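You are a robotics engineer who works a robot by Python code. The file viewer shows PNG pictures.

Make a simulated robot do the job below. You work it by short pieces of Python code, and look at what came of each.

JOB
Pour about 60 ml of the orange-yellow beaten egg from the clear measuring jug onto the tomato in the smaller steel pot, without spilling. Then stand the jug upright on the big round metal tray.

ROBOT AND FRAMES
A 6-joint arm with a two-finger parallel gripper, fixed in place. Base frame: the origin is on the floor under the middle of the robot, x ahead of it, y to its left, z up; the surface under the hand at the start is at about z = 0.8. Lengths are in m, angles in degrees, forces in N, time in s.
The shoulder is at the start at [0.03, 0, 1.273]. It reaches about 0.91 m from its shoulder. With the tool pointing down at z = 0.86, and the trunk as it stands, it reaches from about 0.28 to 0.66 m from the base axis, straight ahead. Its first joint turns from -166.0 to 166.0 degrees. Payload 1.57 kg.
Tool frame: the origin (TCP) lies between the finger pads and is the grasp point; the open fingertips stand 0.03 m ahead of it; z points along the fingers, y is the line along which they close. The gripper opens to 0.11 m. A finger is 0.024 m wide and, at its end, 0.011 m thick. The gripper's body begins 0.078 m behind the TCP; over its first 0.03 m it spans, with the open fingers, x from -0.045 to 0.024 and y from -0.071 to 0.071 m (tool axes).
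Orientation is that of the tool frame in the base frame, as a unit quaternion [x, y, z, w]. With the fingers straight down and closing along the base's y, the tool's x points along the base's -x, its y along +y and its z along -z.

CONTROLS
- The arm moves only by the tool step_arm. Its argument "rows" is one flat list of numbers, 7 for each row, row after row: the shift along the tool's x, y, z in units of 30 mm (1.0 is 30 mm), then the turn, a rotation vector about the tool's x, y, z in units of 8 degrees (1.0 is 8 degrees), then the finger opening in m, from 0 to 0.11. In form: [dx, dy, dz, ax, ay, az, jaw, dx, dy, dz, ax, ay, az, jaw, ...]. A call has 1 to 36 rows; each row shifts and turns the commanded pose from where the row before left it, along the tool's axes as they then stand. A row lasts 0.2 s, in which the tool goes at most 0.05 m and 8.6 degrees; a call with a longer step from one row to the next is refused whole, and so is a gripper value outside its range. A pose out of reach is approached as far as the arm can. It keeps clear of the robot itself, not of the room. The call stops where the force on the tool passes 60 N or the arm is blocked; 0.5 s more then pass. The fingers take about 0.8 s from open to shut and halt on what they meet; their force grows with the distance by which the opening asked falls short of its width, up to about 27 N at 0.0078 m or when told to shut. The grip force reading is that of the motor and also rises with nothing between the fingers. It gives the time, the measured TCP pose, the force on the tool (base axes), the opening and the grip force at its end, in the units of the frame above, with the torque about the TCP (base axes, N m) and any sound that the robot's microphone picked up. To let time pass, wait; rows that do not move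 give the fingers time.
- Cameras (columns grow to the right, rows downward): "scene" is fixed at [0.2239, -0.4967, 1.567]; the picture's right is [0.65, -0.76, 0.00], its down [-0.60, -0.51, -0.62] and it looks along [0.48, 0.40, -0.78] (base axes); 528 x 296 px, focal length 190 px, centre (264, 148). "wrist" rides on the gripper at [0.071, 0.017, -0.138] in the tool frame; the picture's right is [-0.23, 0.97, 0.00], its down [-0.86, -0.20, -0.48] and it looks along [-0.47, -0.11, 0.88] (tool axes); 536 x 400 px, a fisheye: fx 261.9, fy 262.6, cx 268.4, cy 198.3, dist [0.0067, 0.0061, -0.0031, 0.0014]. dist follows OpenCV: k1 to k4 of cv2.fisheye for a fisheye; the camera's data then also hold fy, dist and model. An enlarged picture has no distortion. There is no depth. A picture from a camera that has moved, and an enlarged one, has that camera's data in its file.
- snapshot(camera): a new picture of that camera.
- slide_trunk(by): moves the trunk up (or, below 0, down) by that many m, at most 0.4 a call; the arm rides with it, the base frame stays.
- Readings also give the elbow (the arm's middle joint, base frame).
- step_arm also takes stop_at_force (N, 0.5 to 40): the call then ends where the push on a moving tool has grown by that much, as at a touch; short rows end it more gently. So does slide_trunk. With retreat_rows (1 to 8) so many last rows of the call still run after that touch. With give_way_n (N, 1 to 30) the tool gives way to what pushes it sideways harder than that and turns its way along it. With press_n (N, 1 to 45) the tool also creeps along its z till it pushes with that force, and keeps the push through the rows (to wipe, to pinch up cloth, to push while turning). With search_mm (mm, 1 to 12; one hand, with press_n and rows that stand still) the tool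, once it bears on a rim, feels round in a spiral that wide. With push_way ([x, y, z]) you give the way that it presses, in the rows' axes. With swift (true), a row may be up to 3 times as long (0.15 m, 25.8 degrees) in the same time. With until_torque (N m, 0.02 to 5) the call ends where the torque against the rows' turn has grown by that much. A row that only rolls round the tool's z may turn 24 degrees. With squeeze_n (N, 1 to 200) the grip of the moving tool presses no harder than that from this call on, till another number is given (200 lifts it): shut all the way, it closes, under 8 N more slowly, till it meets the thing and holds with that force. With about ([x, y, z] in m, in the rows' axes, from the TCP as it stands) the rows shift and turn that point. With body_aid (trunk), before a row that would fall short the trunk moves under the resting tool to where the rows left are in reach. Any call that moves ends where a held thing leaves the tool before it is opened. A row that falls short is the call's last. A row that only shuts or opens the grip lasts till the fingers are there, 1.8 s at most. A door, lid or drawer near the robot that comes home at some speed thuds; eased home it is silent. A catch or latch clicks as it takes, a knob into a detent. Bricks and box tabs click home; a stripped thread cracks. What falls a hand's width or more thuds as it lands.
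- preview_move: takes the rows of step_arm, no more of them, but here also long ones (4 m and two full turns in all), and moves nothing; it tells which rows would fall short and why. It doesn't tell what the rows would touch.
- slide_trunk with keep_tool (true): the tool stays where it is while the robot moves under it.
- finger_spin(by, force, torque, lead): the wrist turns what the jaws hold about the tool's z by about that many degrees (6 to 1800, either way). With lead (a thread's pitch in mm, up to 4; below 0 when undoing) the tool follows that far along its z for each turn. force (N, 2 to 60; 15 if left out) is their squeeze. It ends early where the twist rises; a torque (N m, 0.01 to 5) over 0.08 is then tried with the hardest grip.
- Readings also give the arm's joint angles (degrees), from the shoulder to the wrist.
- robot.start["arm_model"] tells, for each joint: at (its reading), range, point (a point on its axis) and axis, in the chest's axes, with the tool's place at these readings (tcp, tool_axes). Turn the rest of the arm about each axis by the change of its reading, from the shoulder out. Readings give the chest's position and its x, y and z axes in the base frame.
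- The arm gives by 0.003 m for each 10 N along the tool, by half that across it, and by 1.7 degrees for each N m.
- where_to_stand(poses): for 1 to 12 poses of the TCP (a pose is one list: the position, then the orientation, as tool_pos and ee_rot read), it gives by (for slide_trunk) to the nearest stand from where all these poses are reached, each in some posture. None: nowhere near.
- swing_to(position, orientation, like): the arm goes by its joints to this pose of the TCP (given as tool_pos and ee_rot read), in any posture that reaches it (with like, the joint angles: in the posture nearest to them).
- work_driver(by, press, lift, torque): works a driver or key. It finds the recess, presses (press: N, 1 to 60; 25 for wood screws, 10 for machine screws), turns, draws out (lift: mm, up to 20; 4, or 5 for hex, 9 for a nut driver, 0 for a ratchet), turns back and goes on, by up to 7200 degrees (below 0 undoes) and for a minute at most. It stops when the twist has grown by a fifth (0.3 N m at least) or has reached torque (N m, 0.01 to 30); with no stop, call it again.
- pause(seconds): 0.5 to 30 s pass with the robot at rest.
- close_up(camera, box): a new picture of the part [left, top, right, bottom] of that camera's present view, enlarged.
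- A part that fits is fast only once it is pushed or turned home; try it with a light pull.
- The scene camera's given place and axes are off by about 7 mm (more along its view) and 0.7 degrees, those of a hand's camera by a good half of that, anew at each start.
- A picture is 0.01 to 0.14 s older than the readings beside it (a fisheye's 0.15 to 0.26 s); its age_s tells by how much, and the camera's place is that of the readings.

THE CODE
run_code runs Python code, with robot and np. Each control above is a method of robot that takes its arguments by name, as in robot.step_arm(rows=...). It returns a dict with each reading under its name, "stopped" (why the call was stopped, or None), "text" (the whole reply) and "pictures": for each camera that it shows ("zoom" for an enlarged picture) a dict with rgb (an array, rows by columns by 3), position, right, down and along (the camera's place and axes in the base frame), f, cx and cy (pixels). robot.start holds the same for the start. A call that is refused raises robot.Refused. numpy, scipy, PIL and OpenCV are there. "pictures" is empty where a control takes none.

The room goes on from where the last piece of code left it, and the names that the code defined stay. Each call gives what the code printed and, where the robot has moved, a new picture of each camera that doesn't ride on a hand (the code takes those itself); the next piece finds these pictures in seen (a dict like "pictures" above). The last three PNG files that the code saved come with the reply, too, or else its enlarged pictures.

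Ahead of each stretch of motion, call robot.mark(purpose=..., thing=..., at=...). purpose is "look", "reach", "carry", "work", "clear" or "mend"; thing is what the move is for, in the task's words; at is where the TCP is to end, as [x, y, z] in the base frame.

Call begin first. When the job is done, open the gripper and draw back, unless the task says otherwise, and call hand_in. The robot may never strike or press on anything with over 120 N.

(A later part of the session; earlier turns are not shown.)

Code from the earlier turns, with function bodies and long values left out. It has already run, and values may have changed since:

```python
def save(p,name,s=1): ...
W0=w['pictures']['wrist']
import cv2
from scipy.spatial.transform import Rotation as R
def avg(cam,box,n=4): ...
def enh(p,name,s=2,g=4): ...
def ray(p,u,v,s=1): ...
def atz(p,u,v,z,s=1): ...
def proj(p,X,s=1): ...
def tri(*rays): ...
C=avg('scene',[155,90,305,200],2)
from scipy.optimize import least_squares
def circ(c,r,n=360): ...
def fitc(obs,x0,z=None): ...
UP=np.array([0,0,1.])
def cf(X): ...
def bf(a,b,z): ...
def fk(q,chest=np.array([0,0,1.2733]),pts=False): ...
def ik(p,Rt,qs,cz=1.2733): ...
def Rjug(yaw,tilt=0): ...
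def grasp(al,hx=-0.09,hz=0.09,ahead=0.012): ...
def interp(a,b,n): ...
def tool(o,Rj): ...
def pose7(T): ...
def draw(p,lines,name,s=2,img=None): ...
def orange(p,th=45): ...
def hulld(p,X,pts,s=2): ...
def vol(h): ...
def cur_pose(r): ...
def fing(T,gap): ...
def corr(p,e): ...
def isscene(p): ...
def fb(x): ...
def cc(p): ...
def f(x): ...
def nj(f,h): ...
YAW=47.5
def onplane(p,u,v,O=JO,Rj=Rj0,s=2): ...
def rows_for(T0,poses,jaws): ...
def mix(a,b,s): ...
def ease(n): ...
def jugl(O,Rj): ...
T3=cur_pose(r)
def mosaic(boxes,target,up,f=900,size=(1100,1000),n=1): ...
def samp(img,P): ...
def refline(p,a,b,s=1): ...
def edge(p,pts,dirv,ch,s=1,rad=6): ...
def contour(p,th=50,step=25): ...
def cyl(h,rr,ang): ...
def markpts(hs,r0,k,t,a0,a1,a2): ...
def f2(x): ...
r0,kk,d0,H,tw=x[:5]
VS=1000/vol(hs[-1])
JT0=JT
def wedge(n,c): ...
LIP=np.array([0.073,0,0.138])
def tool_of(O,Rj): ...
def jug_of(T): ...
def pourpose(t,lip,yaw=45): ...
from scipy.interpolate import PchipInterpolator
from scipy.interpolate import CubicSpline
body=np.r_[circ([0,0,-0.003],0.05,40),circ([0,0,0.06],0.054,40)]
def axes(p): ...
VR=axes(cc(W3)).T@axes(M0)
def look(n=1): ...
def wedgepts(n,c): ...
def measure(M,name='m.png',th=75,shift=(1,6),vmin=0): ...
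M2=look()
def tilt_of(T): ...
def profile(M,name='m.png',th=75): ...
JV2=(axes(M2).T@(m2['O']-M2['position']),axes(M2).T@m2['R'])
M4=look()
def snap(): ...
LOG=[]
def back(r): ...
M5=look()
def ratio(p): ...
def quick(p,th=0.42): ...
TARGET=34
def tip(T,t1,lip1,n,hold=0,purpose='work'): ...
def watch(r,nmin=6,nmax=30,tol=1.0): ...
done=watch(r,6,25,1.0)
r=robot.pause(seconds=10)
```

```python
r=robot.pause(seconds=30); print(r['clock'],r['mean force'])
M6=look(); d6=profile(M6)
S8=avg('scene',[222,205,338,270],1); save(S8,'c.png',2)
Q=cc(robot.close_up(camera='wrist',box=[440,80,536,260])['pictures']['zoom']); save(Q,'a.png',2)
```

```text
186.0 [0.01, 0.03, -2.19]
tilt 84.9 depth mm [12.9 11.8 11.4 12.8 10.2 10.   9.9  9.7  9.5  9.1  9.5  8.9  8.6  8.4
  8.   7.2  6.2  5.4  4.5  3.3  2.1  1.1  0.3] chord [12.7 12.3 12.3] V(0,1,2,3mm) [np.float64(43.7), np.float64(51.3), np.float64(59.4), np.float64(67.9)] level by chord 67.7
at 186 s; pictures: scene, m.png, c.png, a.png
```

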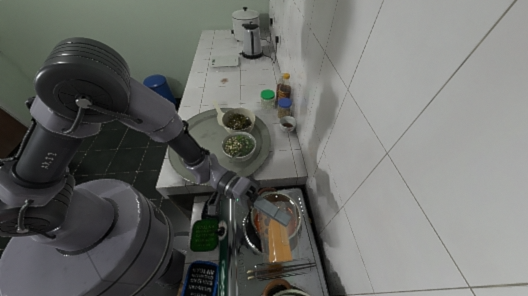

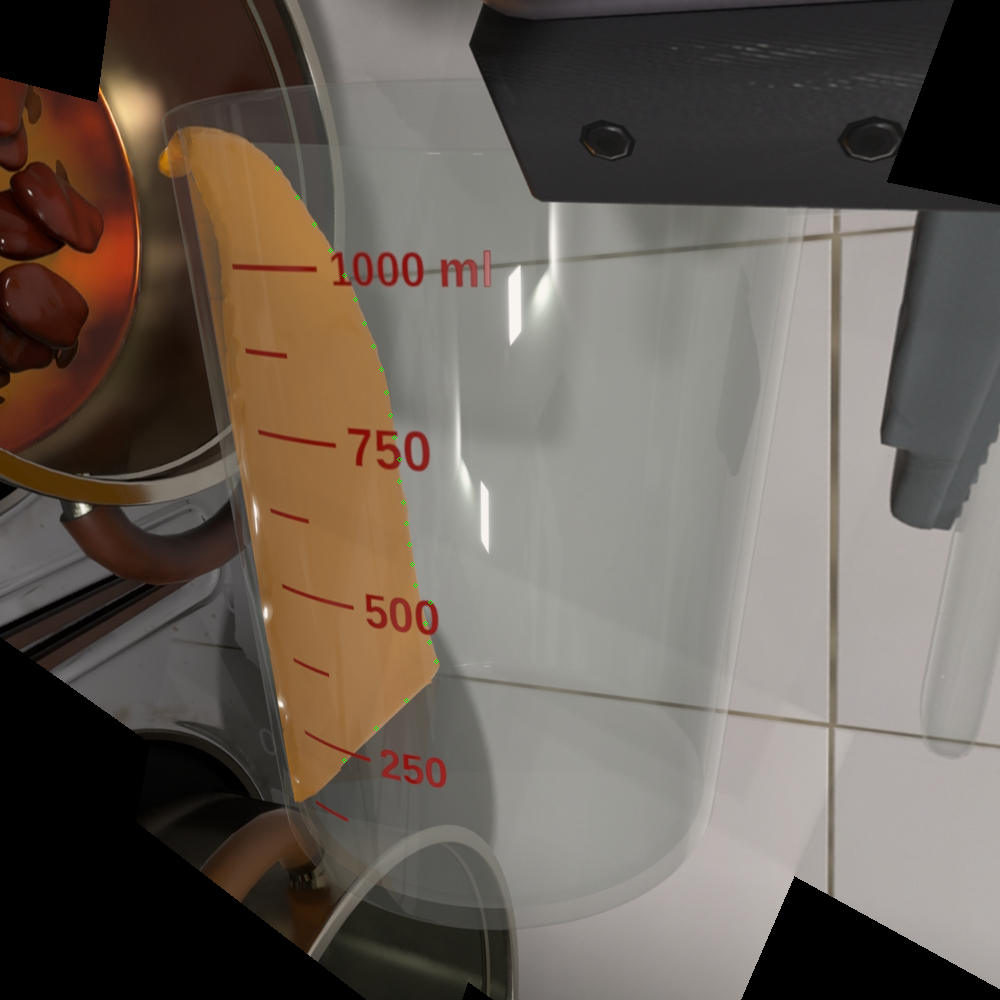

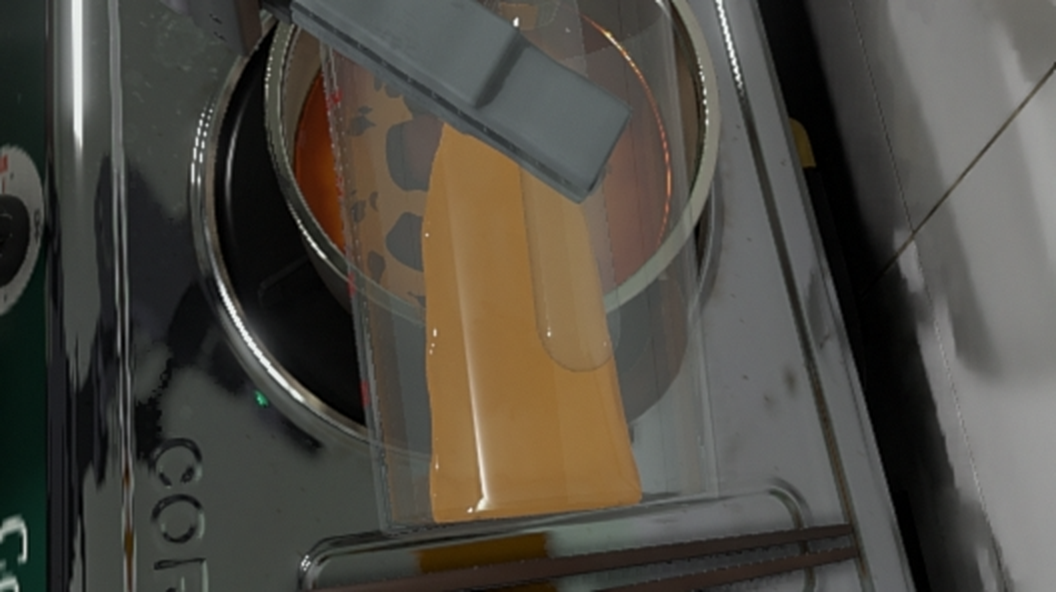

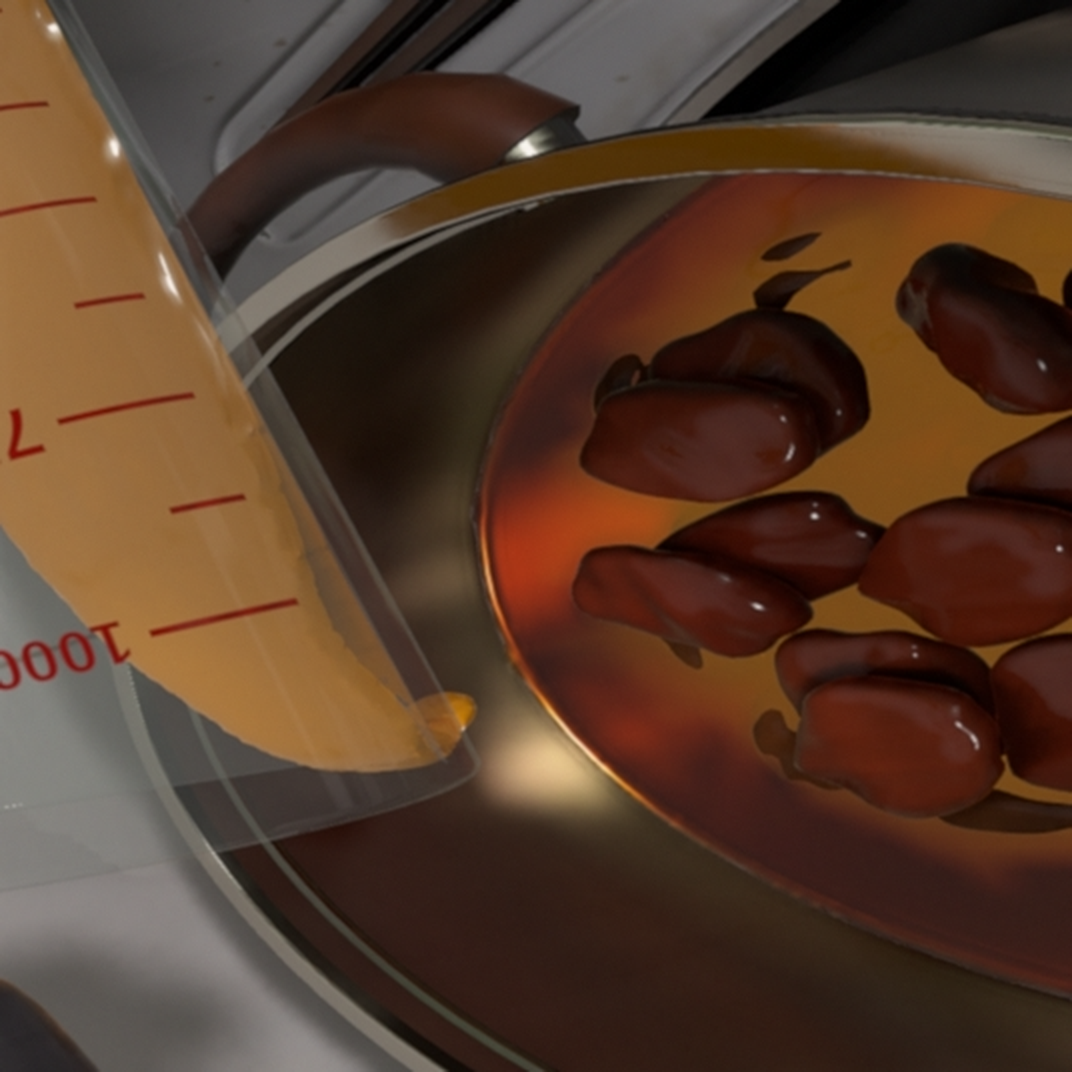

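```python
def red(M): a=M['f32']; return np.clip(((a[...,0]-a[...,1])-1.0*(a[...,1]-a[...,2]))/(a[...,0]+5),0,1).astype(np.float32)
ctr=[(242,267),(312,268),(345,268),(385,269),(412,270),(452,270),(482,270),(268,352),(268,432),(330,442),(362,445),(412,450),(291,513),(292,586),(346,602),(378,608),(422,616),(313,663),(314,731),(392,760),(432,768),(333,806)]
O2=JV2[0];R2=JV2[1]; XM=[]
for u,v in ctr:
    d=np.array([(u+.5-500)/880,(v+.5-500)/880,1]); ts=np.linspace(0.08,0.3,22001); X=(ts[:,None]*d-O2)@R2
    XM.append(X[np.argmax(np.hypot(X[:,0],X[:,1])<r0+tw+0.0002+kk*X[:,2])])
XM=np.array(XM); RED2=red(M2); JVref=(O2.copy(),R2.copy())
def jugpose(M):
    I=red(M); uv=[]
    for u,v in ctr:
        t=RED2[v-24:v+25,u-26:u+27]; s=cv2.matchTemplate(I[v-39:v+40,u-41:u+42],t,cv2.TM_CCORR_NORMED); s=cv2.resize(s,None,fx=10,fy=10,interpolation=cv2.INTER_CUBIC); j,i=np.unravel_index(s.argmax(),s.shape)
        uv.append((u+.5+(i+.5)/10-15.5,v+.5+(j+.5)/10-15.5))
    uv=np.array(uv); piv=np.array([-0.094,0,0.09])
    def un(x): Rr=JVref[1]@R.from_rotvec(x[3:]).as_matrix(); return JVref[0]+JVref[1]@(piv+x[:3])-Rr@piv,Rr
    def f(x):
        O,Rr=un(x); c=O+XM@Rr.T; return np.r_[(500+880*c[:,:2]/c[:,2:]-uv).ravel()/0.4,x[:3]/0.001,x[3:]/0.03]
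    s=least_squares(f,np.zeros(6),x_scale=0.001,loss='soft_l1'); print('shift mm',s.x[:3]*1000,'deg',np.degrees(s.x[3:]),'res',np.median(np.abs(s.fun))*0.4); return un(s.x)
for M in (M4,M5,M6):
    JV2=jugpose(M); profile(M)
JW=(VR@JV2[0],VR@JV2[1]); print(quick(snap())[0])
```

```text
shift mm [-0.0574  0.0413  0.0318] deg [0.0142 0.0081 0.1686] res 0.05454305152125016
tilt 72.0 depth mm [34.7 32.  28.7 26.4 23.8 21.8 19.7 17.8 16.1 13.7 11.7  9.3  7.5  5.5
  3.2  0.2  0.   0.   0.   0.   0.   0.   0. ] chord [30.9 30.7 31.7] V(0,1,2,3mm) [np.float64(95.2), np.float64(102.0), np.float64(109.1), np.float64(116.4)] level by chord 104.9
shift mm [-0.0032 -0.0585 -0.0317] deg [-0.0119  0.0493  0.37  ] res 0.08404910883641037
tilt 62.2 depth mm [36.3 32.4 28.9 26.  23.3 20.  17.3 14.5 11.7  8.3  6.1  5.3  3.3  2.5
  1.9  1.5  1.1  0.8  0.6  0.4  0.2  0.1  0. ] chord [32.3 31.3 32.5] V(0,1,2,3mm) [np.float64(83.4), np.float64(90.4), np.float64(98.1), np.float64(106.2)] level by chord 62.5
shift mm [-0.1013  0.0139 -0.0801] deg [ 0.023  -0.0384  0.7325] res 0.07921254293029278
tilt 84.9 depth mm [13.7 12.7 12.2 13.9 11.  10.8 10.5 10.3 10.3  9.7 10.3  9.6  9.4  9.2
  8.8  7.9  6.8  6.   5.1  3.8  2.5  1.4  0.5] chord [12.9 12.3 12.1] V(0,1,2,3mm) [np.float64(49.1), np.float64(57.0), np.float64(65.4), np.float64(74.2)] level by chord 67.3
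57.755030278100044
at 186 s; pictures: m.png
```

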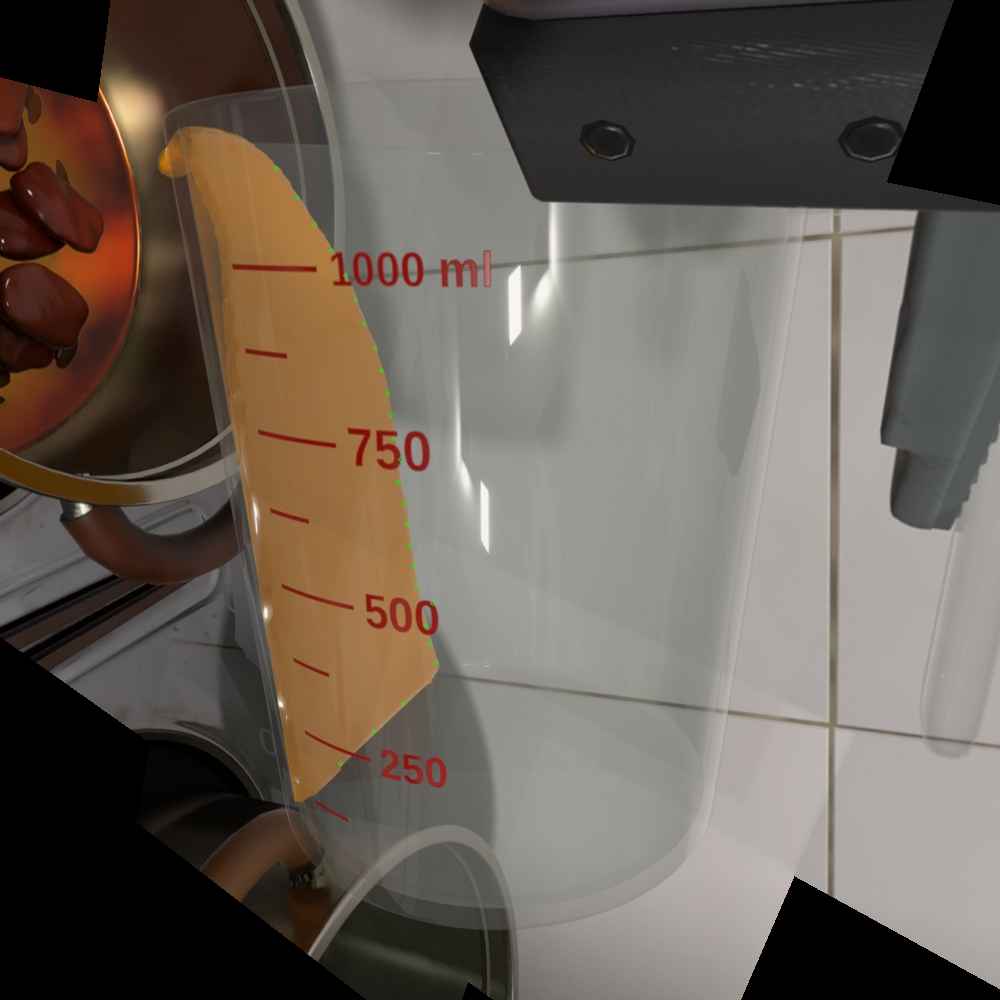

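```python
TARGET=30.5
r=tip(cur_pose(r),87.4,bf(0.029,0.568,0.918),6)
done=watch(r,7,25,1.0)
if done: r=back(r)
save(LOG[-1],'w.png',2); print((quick(LOG[-1])[1]*1000).round(1))
```

```text
187.5 None [0.3, 0.3, -2.9] None tilt 87.34326269972995
 55.6; 49.4; 46.9; 48.2; 46.2; 44.3; 44.7; 43.7; 43.5; 43.0; 43.6; 43.3;
[ 9.4  7.3 12.8 13.2  7.8  7.8  8.1  7.9  7.5  7.4 11.3 10.   6.2  6.4
  6.7  5.7  5.1  4.3  5.8  3.7  2.2  1.6  0.6]
at 196 s; pictures: scene, w.png
```

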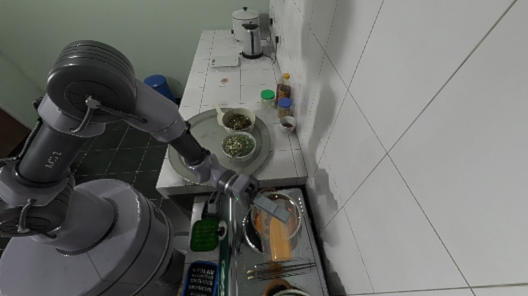

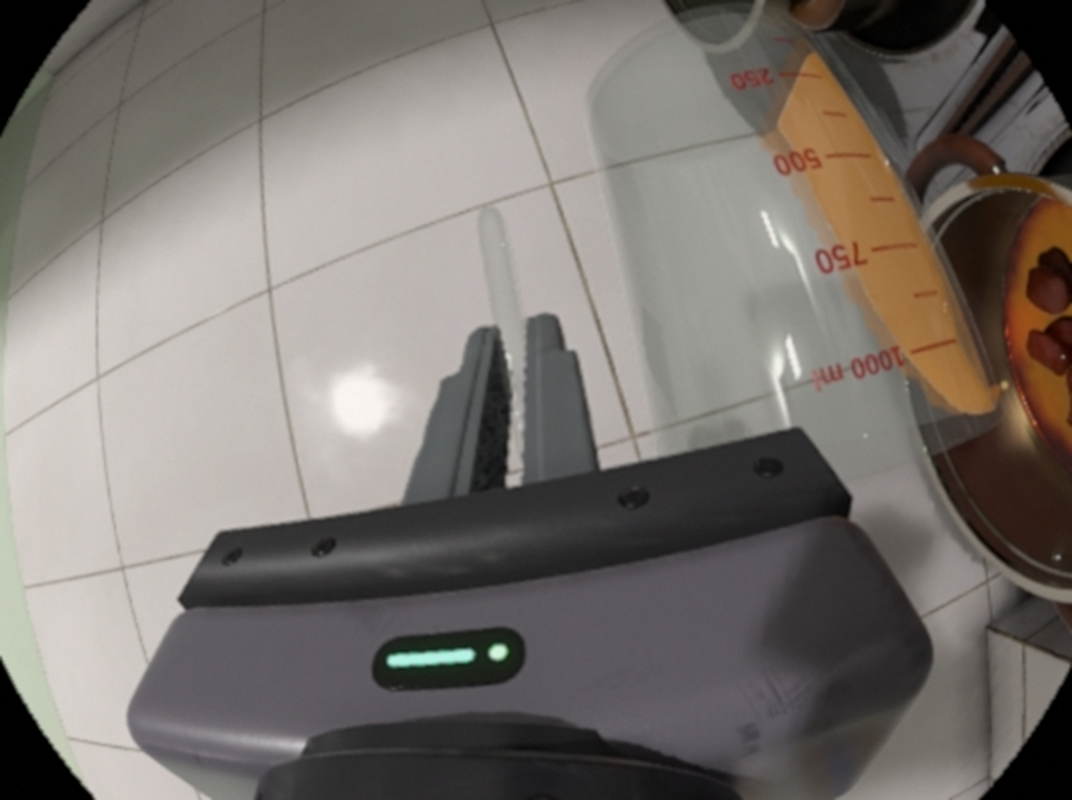

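```python
r=robot.pause(seconds=30); print(r['clock'],r['mean force'])
_quick=quick
def clean(d):
    idx=np.array([i for i in range(23) if i not in (2,3,10,11,18,19)]); d=np.interp(np.arange(23),idx,d[idx])
    zs=np.arange(0.003,0.136,0.006); rr=r0+kk*zs; a=np.clip(1-np.where(d>0,d+0.001,0)/rr,-1,1)
    return (rr**2*(np.arccos(a)-a*np.sqrt(1-a*a))).sum()*0.006*1e6*VS,d
def quick(p): return clean(_quick(p)[1])
JV2=jugpose(M6); print('before',clean(profile(M6))[0])
M7=look(); JV2=jugpose(M7); print('now',clean(profile(M7))[0]); JW=(VR@JV2[0],VR@JV2[1]); print(quick(snap())[0],[round(float(quick(p)[0]),1) for p in LOG[-12:]])
```

```text
226.0 [0.06, 0.01, -1.97]
shift mm [-0.1013  0.0139 -0.0801] deg [ 0.023  -0.0384  0.7325] res 0.07921254293029278
tilt 84.9 depth mm [13.7 12.7 12.2 13.9 11.  10.8 10.5 10.3 10.3  9.7 10.3  9.6  9.4  9.2
  8.8  7.9  6.8  6.   5.1  3.8  2.5  1.4  0.5] chord [12.9 12.3 12.1] V(0,1,2,3mm) [np.float64(49.1), np.float64(57.0), np.float64(65.4), np.float64(74.2)] level by chord 67.3
before 55.59560956591391
shift mm [-0.0154 -0.1125 -0.0441] deg [-0.0585 -0.0938  1.0697] res 0.09115157504220406
tilt 87.2 depth mm [7.8 7.4 9.6 7.8 8.  8.  8.1 8.2 8.  7.7 8.  8.2 6.4 6.3 6.3 5.7 4.9 4.2
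 3.6 2.6 1.5 0.8 0.2] chord [8.1 7.9 7.3] V(0,1,2,3mm) [np.float64(29.7), np.float64(36.5), np.float64(43.9), np.float64(51.7)] level by chord 51.9
now 34.97810643267008
33.884117214183746 [53.4, 45.9, 44.0, 45.0, 42.2, 40.4, 39.4, 38.3, 38.0, 37.5, 37.7, 37.9]
at 226 s; pictures: scene, m.png
```

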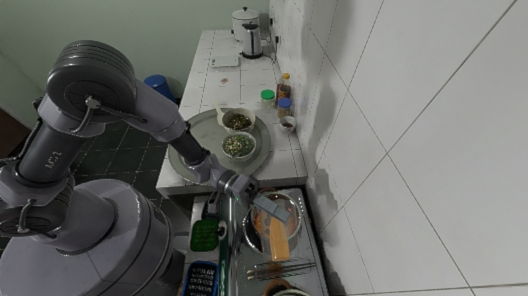

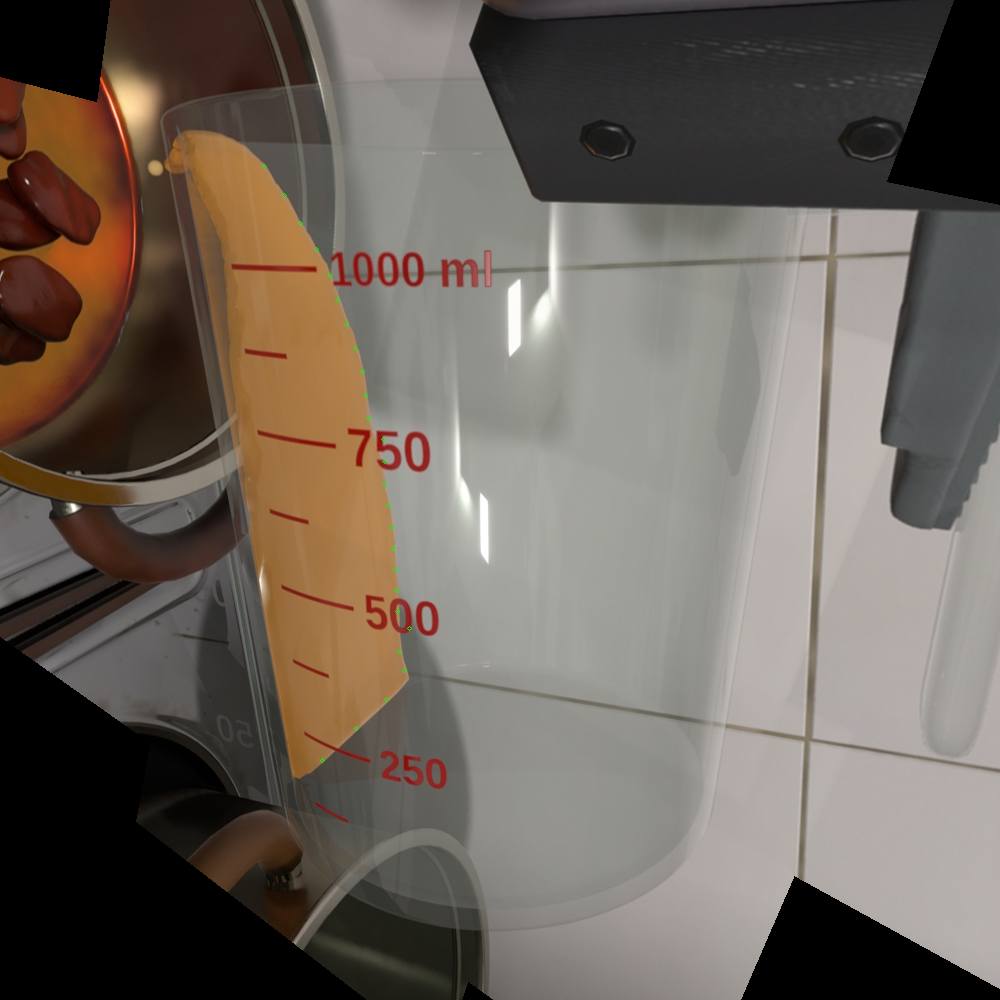

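```python
TARGET=28.5
r=tip(cur_pose(r),88.0,bf(0.029,0.568,0.918),3)
done=watch(r,8,12,0.8)
if done: r=back(r)
save(LOG[-1],'w.png',2); print((quick(LOG[-1])[1]*1000).round(1))
```

```text
226.8 None [0.2, 0.8, -2.0] None tilt 88.13177477171702
 32.9; 33.2; 33.0; 33.1; 33.0; 33.0; 33.0; 33.1;
[8.  7.1 7.1 7.1 7.1 7.1 7.4 7.5 7.5 7.4 7.  6.7 6.4 6.  5.8 5.7 4.9 4.2
 3.5 2.7 2.  1.4 0.4]
at 229 s; pictures: scene, w.png
```

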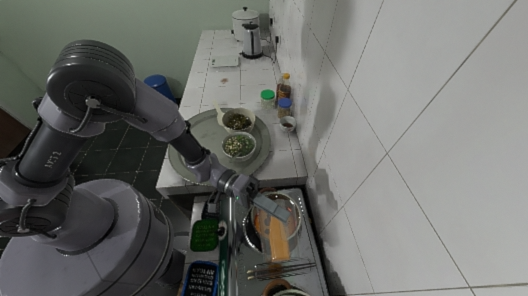

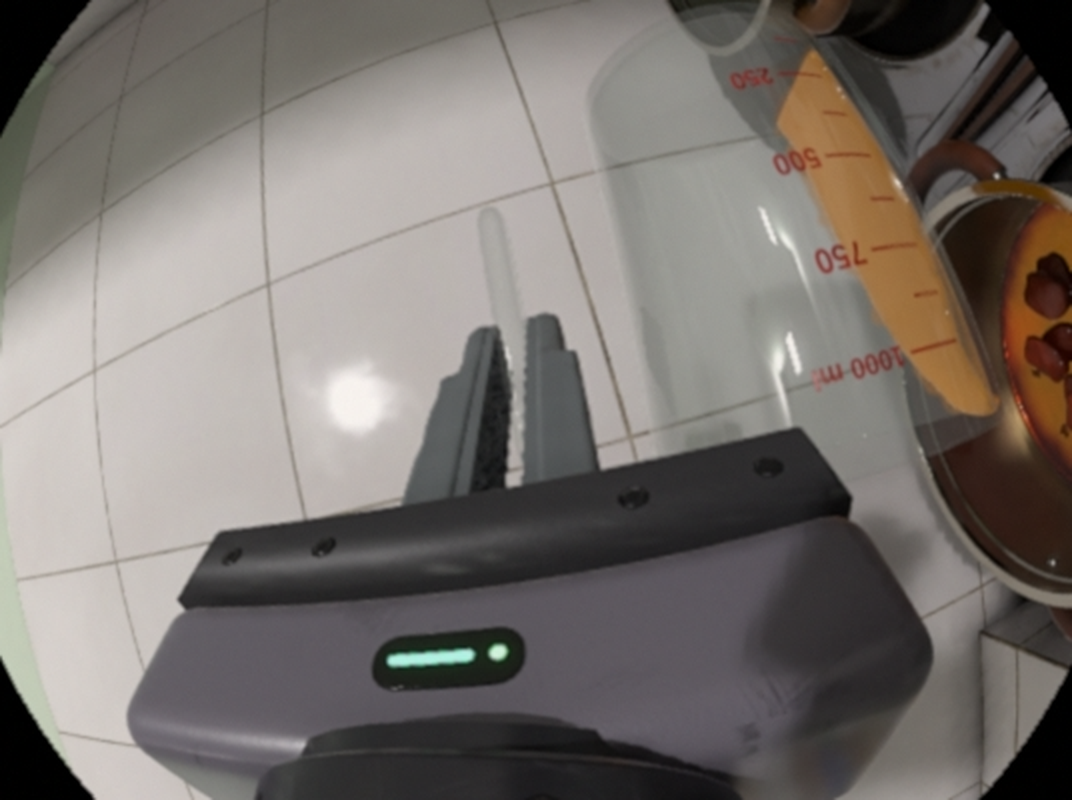

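```python
for s_ in (4,8,18):
    r=robot.pause(seconds=s_); p=snap(); V=quick(p)[0]; print(r['clock'],r['mean force'],V)
    if V<29.5: break
save(p,'w.png',2)
```

```text
233.3 [0.02, -0.16, -2.08] 33.16208680611696
241.3 [0.09, -0.05, -1.88] 33.15322885965199
259.3 [0.05, -0.04, -1.95] 31.593522032150613
at 259 s; pictures: scene, w.png
```

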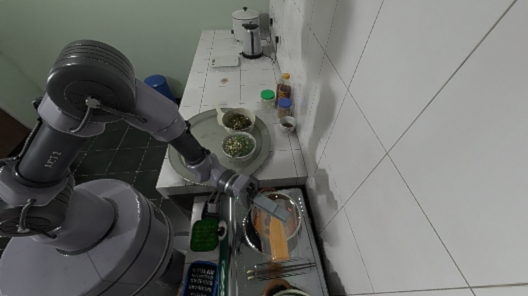

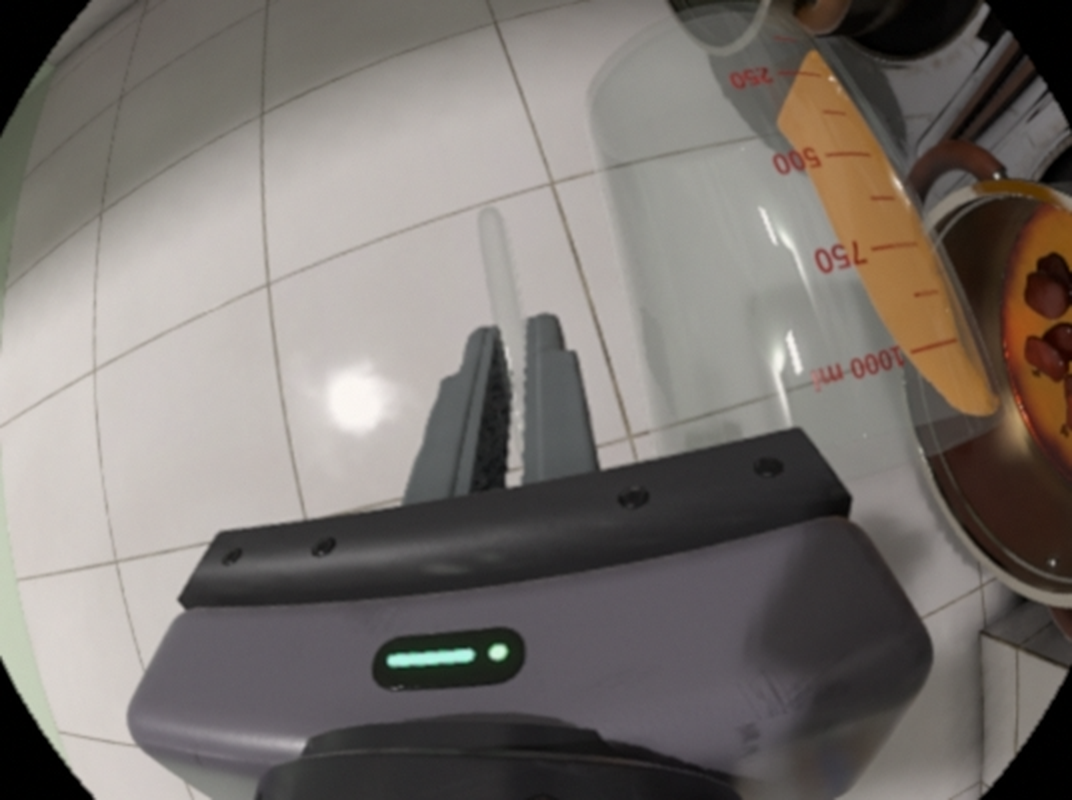

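```python
T=cur_pose(r); O,Rj=jug_of(T); lipA=O+Rj@LIP; tA=tilt_of(T)
zl=PchipInterpolator([20,40,62,75,tA],[1.07,1.03,0.975,0.943,lipA[2]]); el=PchipInterpolator([20,62,tA],[0.075,0.036,cf(lipA)[0]])
poses=[pourpose(t,bf(float(el(t)),0.568,float(zl(t)))) for t in tA+(20-tA)*ease(16)]
print([round(float((jug_of(p)[0]+body@jug_of(p)[1].T)[:,2].min()),3) for p in poses])
rows=rows_for(T,poses,0.0); pv=robot.preview_move(rows=rows)['text']; print(pv)
if 'every row' in pv:
    robot.mark(purpose='work',thing='tip the jug back over the smaller steel pot',at=[float(v) for v in poses[-1][0]])
    r=robot.step_arm(rows=rows); print(r['text'])
    M8=look(); save(M8,'m.png')
    S9=avg('scene',[210,180,360,265],1); save(S9,'c.png',2)
```

```text
[0.935, 0.934, 0.932, 0.93, 0.928, 0.928, 0.929, 0.931, 0.934, 0.936, 0.938, 0.94, 0.942, 0.944, 0.945, 0.945]
every row is in reach
clock: 262.9
tool_pos: [0.3257, -0.4628, 1.0889]
ee_rot: [0.272, 0.845, -0.296, 0.352]
wrist_force: [-0.1, -0.7, -2.7]
moment: [-0.11, 0.1, 0.0]
finger_gap: 0.0095
finger_force: 27.1
joint angles: [57.1, 20.7, 0.0, 128.2, 8.3, -27.4, -16.1]
elbow: [0.1138, -0.1278, 1.482]
joints allow a turn about the tool's z of: [190.0, -150.0]
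trunk travel left (down, up): [-0.166, 0.424]
chest position: [0.0003, 0.0003, 1.1736]
chest axes: [[1.0, 0.0, -0.0001], [0.0, 1.0, 0.0001], [0.0001, -0.0001, 1.0]]
at 266 s; pictures: scene, m.png, c.png
```

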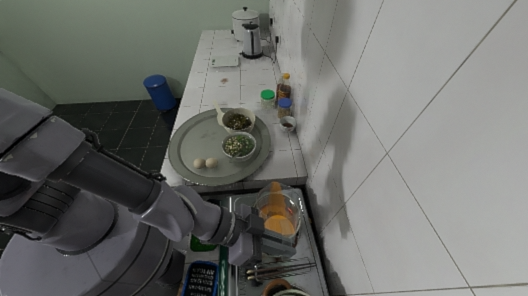

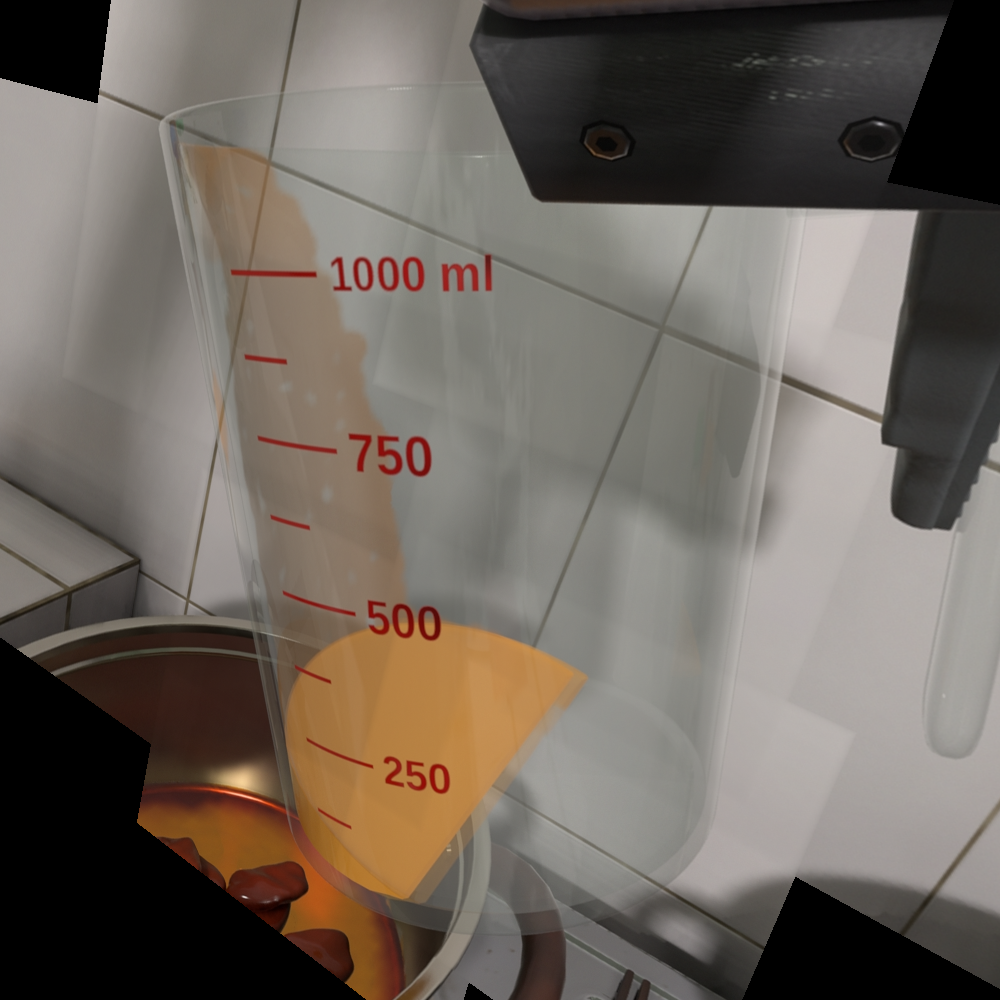

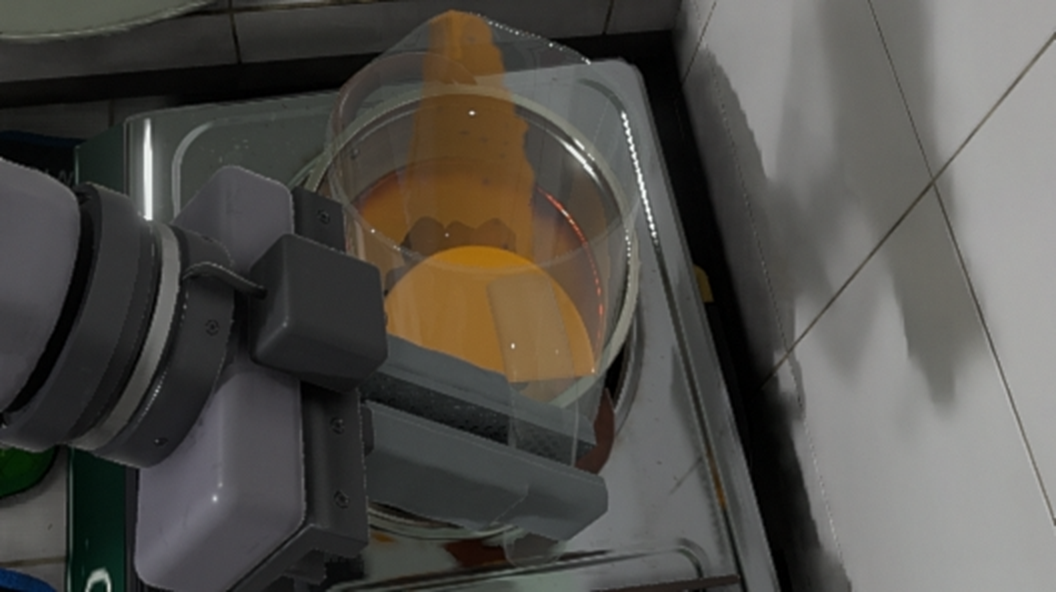

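```python
T8=cur_pose(r)
M8=look(); JV2=jugpose(M8); Mv=axes(M8); O8=M8['position']+Mv@JV2[0]; R8=Mv@JV2[1]
c_=contour(M8,100,8); c_=c_[(c_[:,1]>600)&((c_[:,1]<760)|(c_[:,0]>440))&~((c_[:,0]>360)&(c_[:,0]<445)&(c_[:,1]<650))]; c_=edge(M8,c_,lambda P:P-np.array([410,740]),[1,0,-1],rad=4)
def fw(x):
    x=x*0.001; n=R8.T@np.array([x[0],x[1],1]); n/=np.linalg.norm(n); return np.r_[hulld(M8,O8+wedgepts(n,x[2])@R8.T,c_,1),x[:2]/0.01]
s=least_squares(fw,[0,0,0.],jac=nj(fw,0.03),loss='cauchy',f_scale=2); n8=R8.T@np.r_[s.x[:2]*.001,1]; n8/=np.linalg.norm(n8); print('left',wedge(n8,s.x[2]*.001),s.x,np.median(np.abs(s.fun)))
draw(M8,[O8+wedgepts(n8,s.x[2]*.001)@R8.T],'m.png',1)
JT=(T8[1].T@(O8-T8[0]),T8[1].T@R8); print('change in grip',R.from_matrix(JT0[1].T@JT[1]).as_rotvec(degrees=True),JT[0]-JT0[0])
tray_in=fitc([(cc(C),2,[(261,320),(430,470),(310,420),(330,205),(560,437)]),(cc(W0),2,[(796,230),(590,30),(730,85),(368,210),(420,95)])],[.5,.1,.81,.2]); print('tray floor',tray_in)
PL=np.array([0.532,0.195,0.806]); PY=85
Tp=tool_of(PL+[0,0,0.003],Rjug(PY))
L=[circ(PL,0.05),circ(PL+[0,0,0.143],0.06)]+fing(Tp,0.05)
draw(cc(C),L,'a.png'); draw(cc(W0),L,'b.png')
print(O8,Tp[0])
```

```text
shift mm [-0.0161 -0.2327 -0.0783] deg [-0.1028  0.2107  1.4112] res 0.1061369640284795
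left 15.159951490210878 [129.3826 110.0829   0.2778] 12.283816667413692
change in grip [-0.2693  0.3956  1.1867] [ 0.003  -0.0016  0.0004]
tray floor (array([0.5666, 0.0927, 0.8153, 0.1999]), np.float64(0.004161713264429101))
[ 0.3718 -0.4296  0.9655] [0.5121 0.1013 0.9052]
at 266 s; pictures: m.png, a.png, b.png
```

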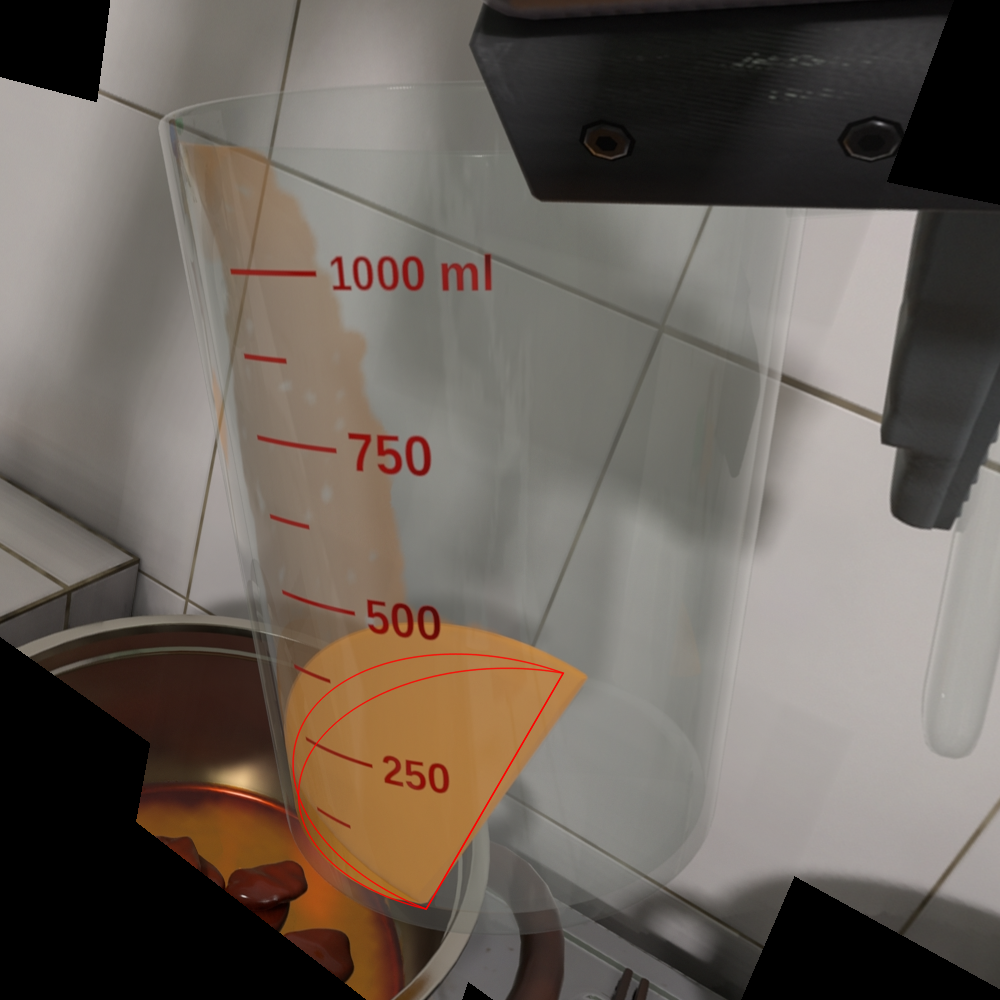

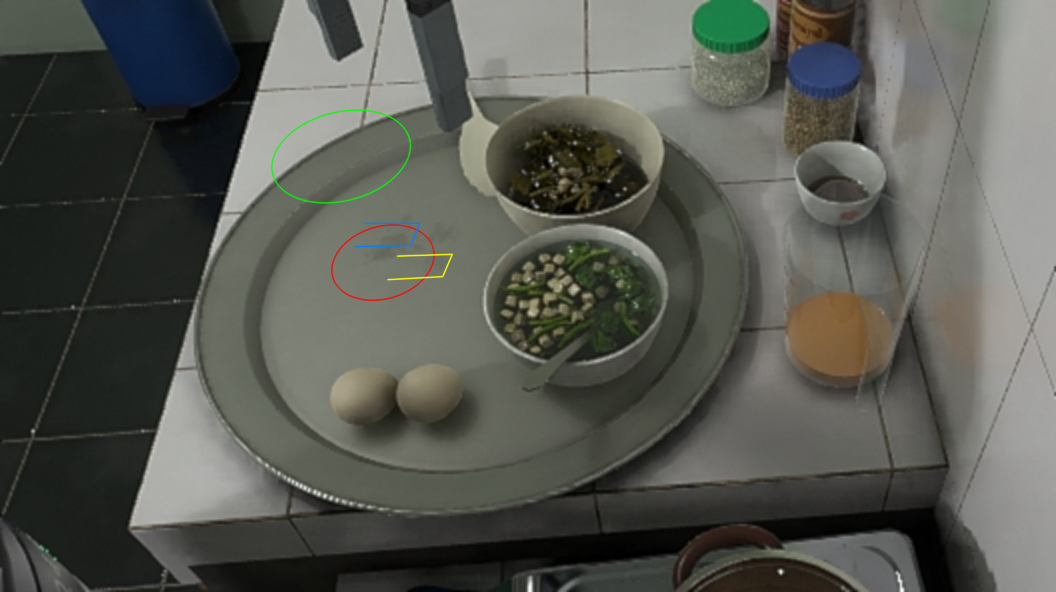

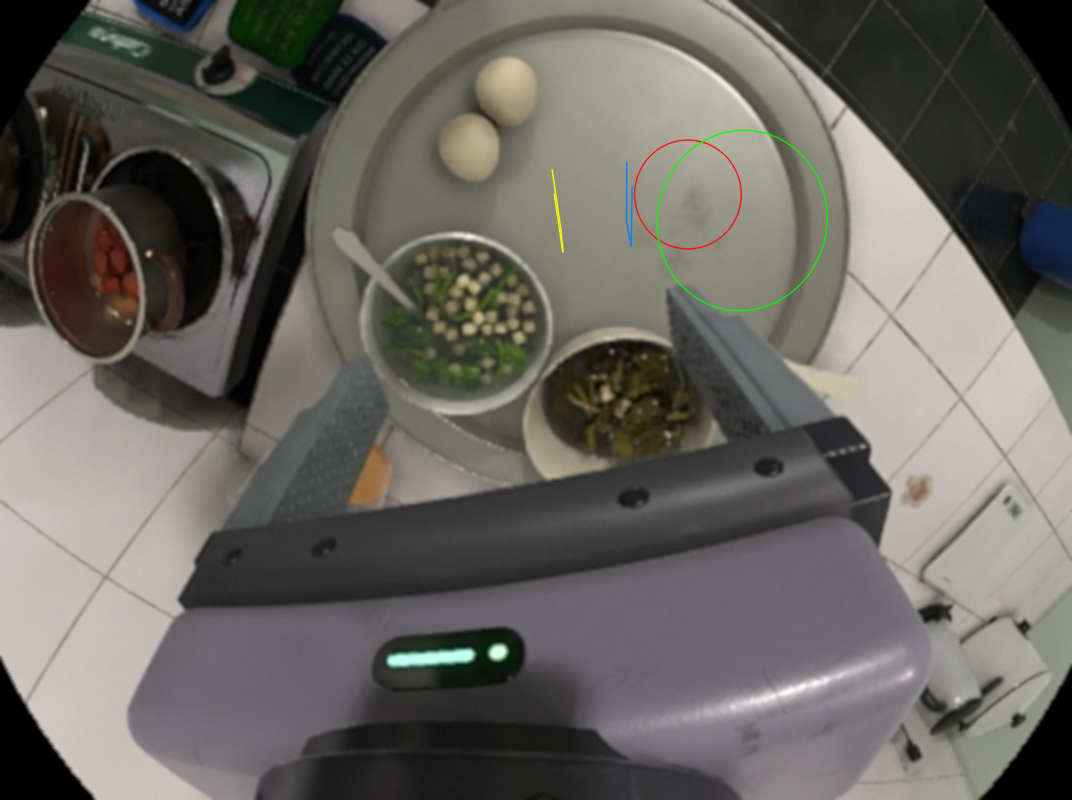

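```python
c_=edge(M8,np.array([(300,676),(320,651),(350,634),(470,626),(520,640),(560,660),(285,730),(550,714),(520,750),(490,787),(455,830),(425,868)],float),lambda P:P-np.array([410,740]),[1,0,-1],rad=6)
s=least_squares(fw,[0,0,0.],jac=nj(fw,0.03),loss='soft_l1',f_scale=2); n8=R8.T@np.r_[s.x[:2]*.001,1]; n8/=np.linalg.norm(n8); print('left',wedge(n8,s.x[2]*.001),s.x,s.fun.round(1))
draw(M8,[O8+wedgepts(n8,s.x[2]*.001)@R8.T],'m.png',1)
PL=np.array([0.548,0.192,0.806]); PY=85
# upright as it stood on the counter, turned about the vertical
Rup=R.from_euler('z',PY-YAW,degrees=True).as_matrix()@(T3[1]@JT0[1])
kt=[0,5,10,15,20,24,29]
kp=np.array([np.r_[O8,0,0],[0.44,-0.35,0.96,0.12,0.45],[0.545,-0.17,0.952,0.42,0.95],[0.575,0.03,0.945,0.75,1],[0.556,0.165,0.925,0.96,1],[0.549,0.19,0.875,1,1],[PL[0],PL[1],0.828,1,1]])
cs=CubicSpline(kt,kp,bc_type='clamped')
yaw8=np.degrees(np.arctan2(R8[1,0],R8[0,0])); Rz=lambda a:R.from_euler('z',a,degrees=True).as_matrix()
Rs=Rz(PY-yaw8)@R8; poses=[]
for i in range(1,30):
    k=cs(i); Rj=Rz((yaw8-PY)*(1-min(k[3],1)))@mix((O8,Rs),(O8,Rup),min(k[4],1) if i<15 else 1)[1]; poses.append(tool_of(k[:3],Rj))
    if i%3==0: print(i,k[:3],(k[:3]+body@Rj.T)[:,2].min().round(3))
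rows=rows_for(T8,poses,0.0); rr=np.array(rows).reshape(-1,7); print(np.linalg.norm(rr[:,:3],axis=1).max()*0.03,np.linalg.norm(rr[:,3:6],axis=1).max()*8)
Te=poses[-1]; Td=(Te[0]-0.025*UP,Te[1]); Tb=(Td[0]-0.06*Td[1][:,2],Td[1]); Tc=(Tb[0]-0.02*Td[1][:,2]+0.08*UP,Td[1])
print(robot.preview_move(rows=rows+rows_for(Te,[Td,Tb,Tc],0.0))['text'])
```

```text
left 34.25670285251124 [-49.2663  -9.6425   0.5787] [-1.7 -0.6  0.8  0.7 -0.6 -1.8 -2.8 -0.2  3.4 -3.8  3.4 -0.7 -4.9 -1. ]
3 [ 0.4    -0.3987  0.9632] 0.946
6 [ 0.4627 -0.3194  0.9583] 0.948
9 [ 0.528  -0.2102  0.9535] 0.948
12 [ 0.5669 -0.0878  0.9492] 0.946
15 [0.575 0.03  0.945] 0.942
18 [0.5647 0.1243 0.9377] 0.934
21 [0.553  0.1769 0.9149] 0.912
24 [0.549 0.19  0.875] 0.872
27 [0.5481 0.192  0.8377] 0.834
0.04082428925530886 3.214638642459658
every row is in reach
at 266 s; pictures: scene, m.png
```

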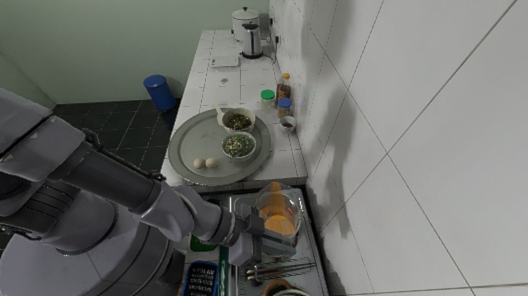

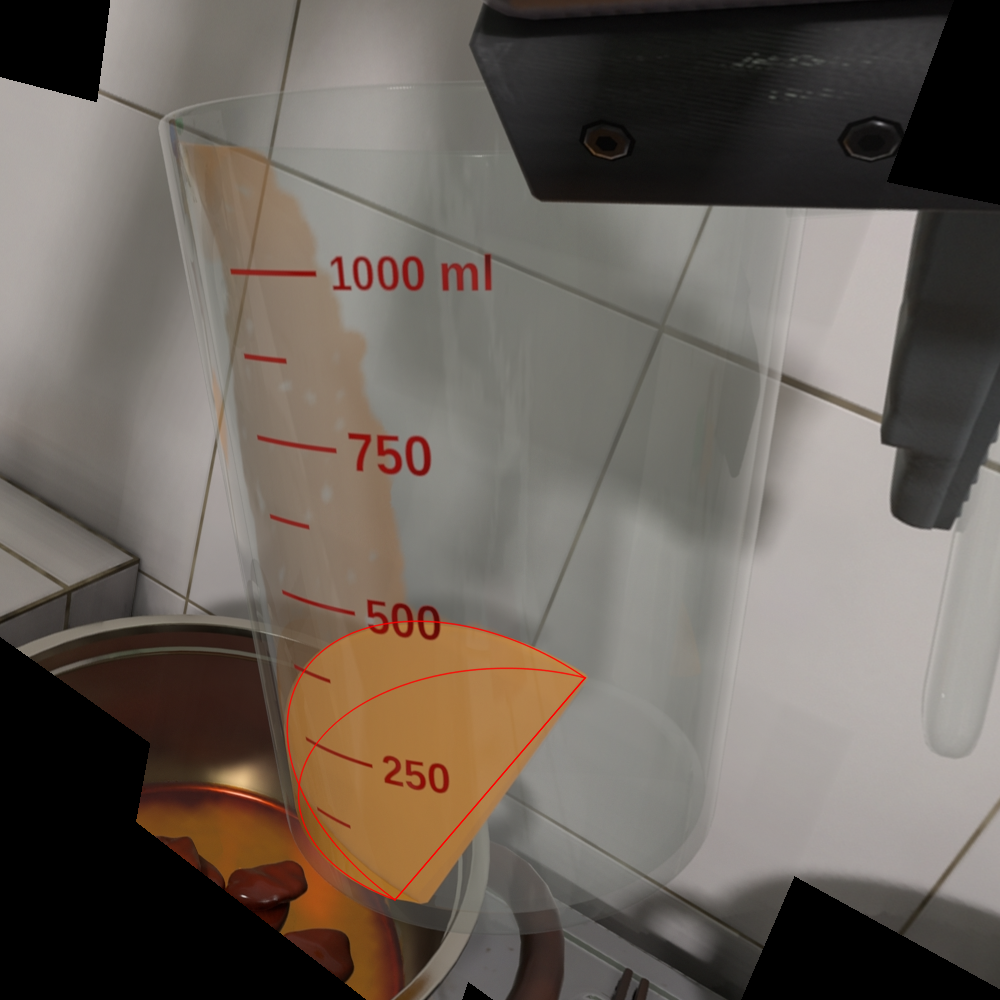

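```python
c_=edge(M8,np.array([(300,676),(320,651),(350,634),(470,626),(520,640),(560,660),(285,730)]+[(586-162*t,677+226*t) for t in (.15,.3,.5,.7,.9)],float),lambda P:P-np.array([410,740]),[1,0,-1],rad=6)
s=least_squares(fw,[0,0,0.],jac=nj(fw,0.03),loss='soft_l1',f_scale=2); n8=R8.T@np.r_[s.x[:2]*.001,1]; n8/=np.linalg.norm(n8); Vleft=wedge(n8,s.x[2]*.001); print('left',Vleft,s.x,s.fun.round(1))
if Vleft<43:
    robot.mark(purpose='carry',thing='clear measuring jug to the big round metal tray',at=[float(v) for v in Te[0]-0.02*UP])
    r=robot.step_arm(rows=rows); print(r['text']); print(pose7(Te))
    T9=cur_pose(r); O9,R9=jug_of(T9); print(O9,R9[:,2])
    save(snap(),'w.png',2); save(avg('scene',[155,90,305,200],1),'c.png',2); save(avg('scene',[205,180,350,262],1),'a.png',2)
```

```text
left 37.82009383664636 [-18.8093  -9.198    1.8674] [-0.6 -0.2  0.4 -0.1 -0.8 -1.2 -2.1  0.3  0.5  0.   0.1 -0.2 -1.9 -0.9]
clock: 272.6
tool_pos: [0.5272, 0.1003, 0.9245]
ee_rot: [0.054, 0.894, -0.007, 0.446]
wrist_force: [-0.1, 0.4, -1.7]
moment: [-0.15, 0.04, 0.0]
finger_gap: 0.0095
finger_force: 27.1
joint angles: [-20.8, 45.8, 0.0, 131.2, 41.8, -58.8, 16.7]
elbow: [0.2813, 0.0985, 1.3852]
joints allow a turn about the tool's z of: [150.0, -190.0]
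trunk travel left (down, up): [-0.166, 0.424]
chest position: [0.0004, 0.0004, 1.1736]
chest axes: [[1.0, 0.0, -0.0002], [0.0, 1.0, 0.0], [0.0002, 0.0, 1.0]]
[0.5284631890878154, 0.09861262626957107, 0.9246523053624344, 0.054974467062324235, 0.8940436703889288, -0.007254455999678207, 0.44453469637009724]
[0.5468 0.1937 0.8278] [-0.0003  0.0044  1.    ]
at 273 s; pictures: scene, w.png, c.png, a.png
```

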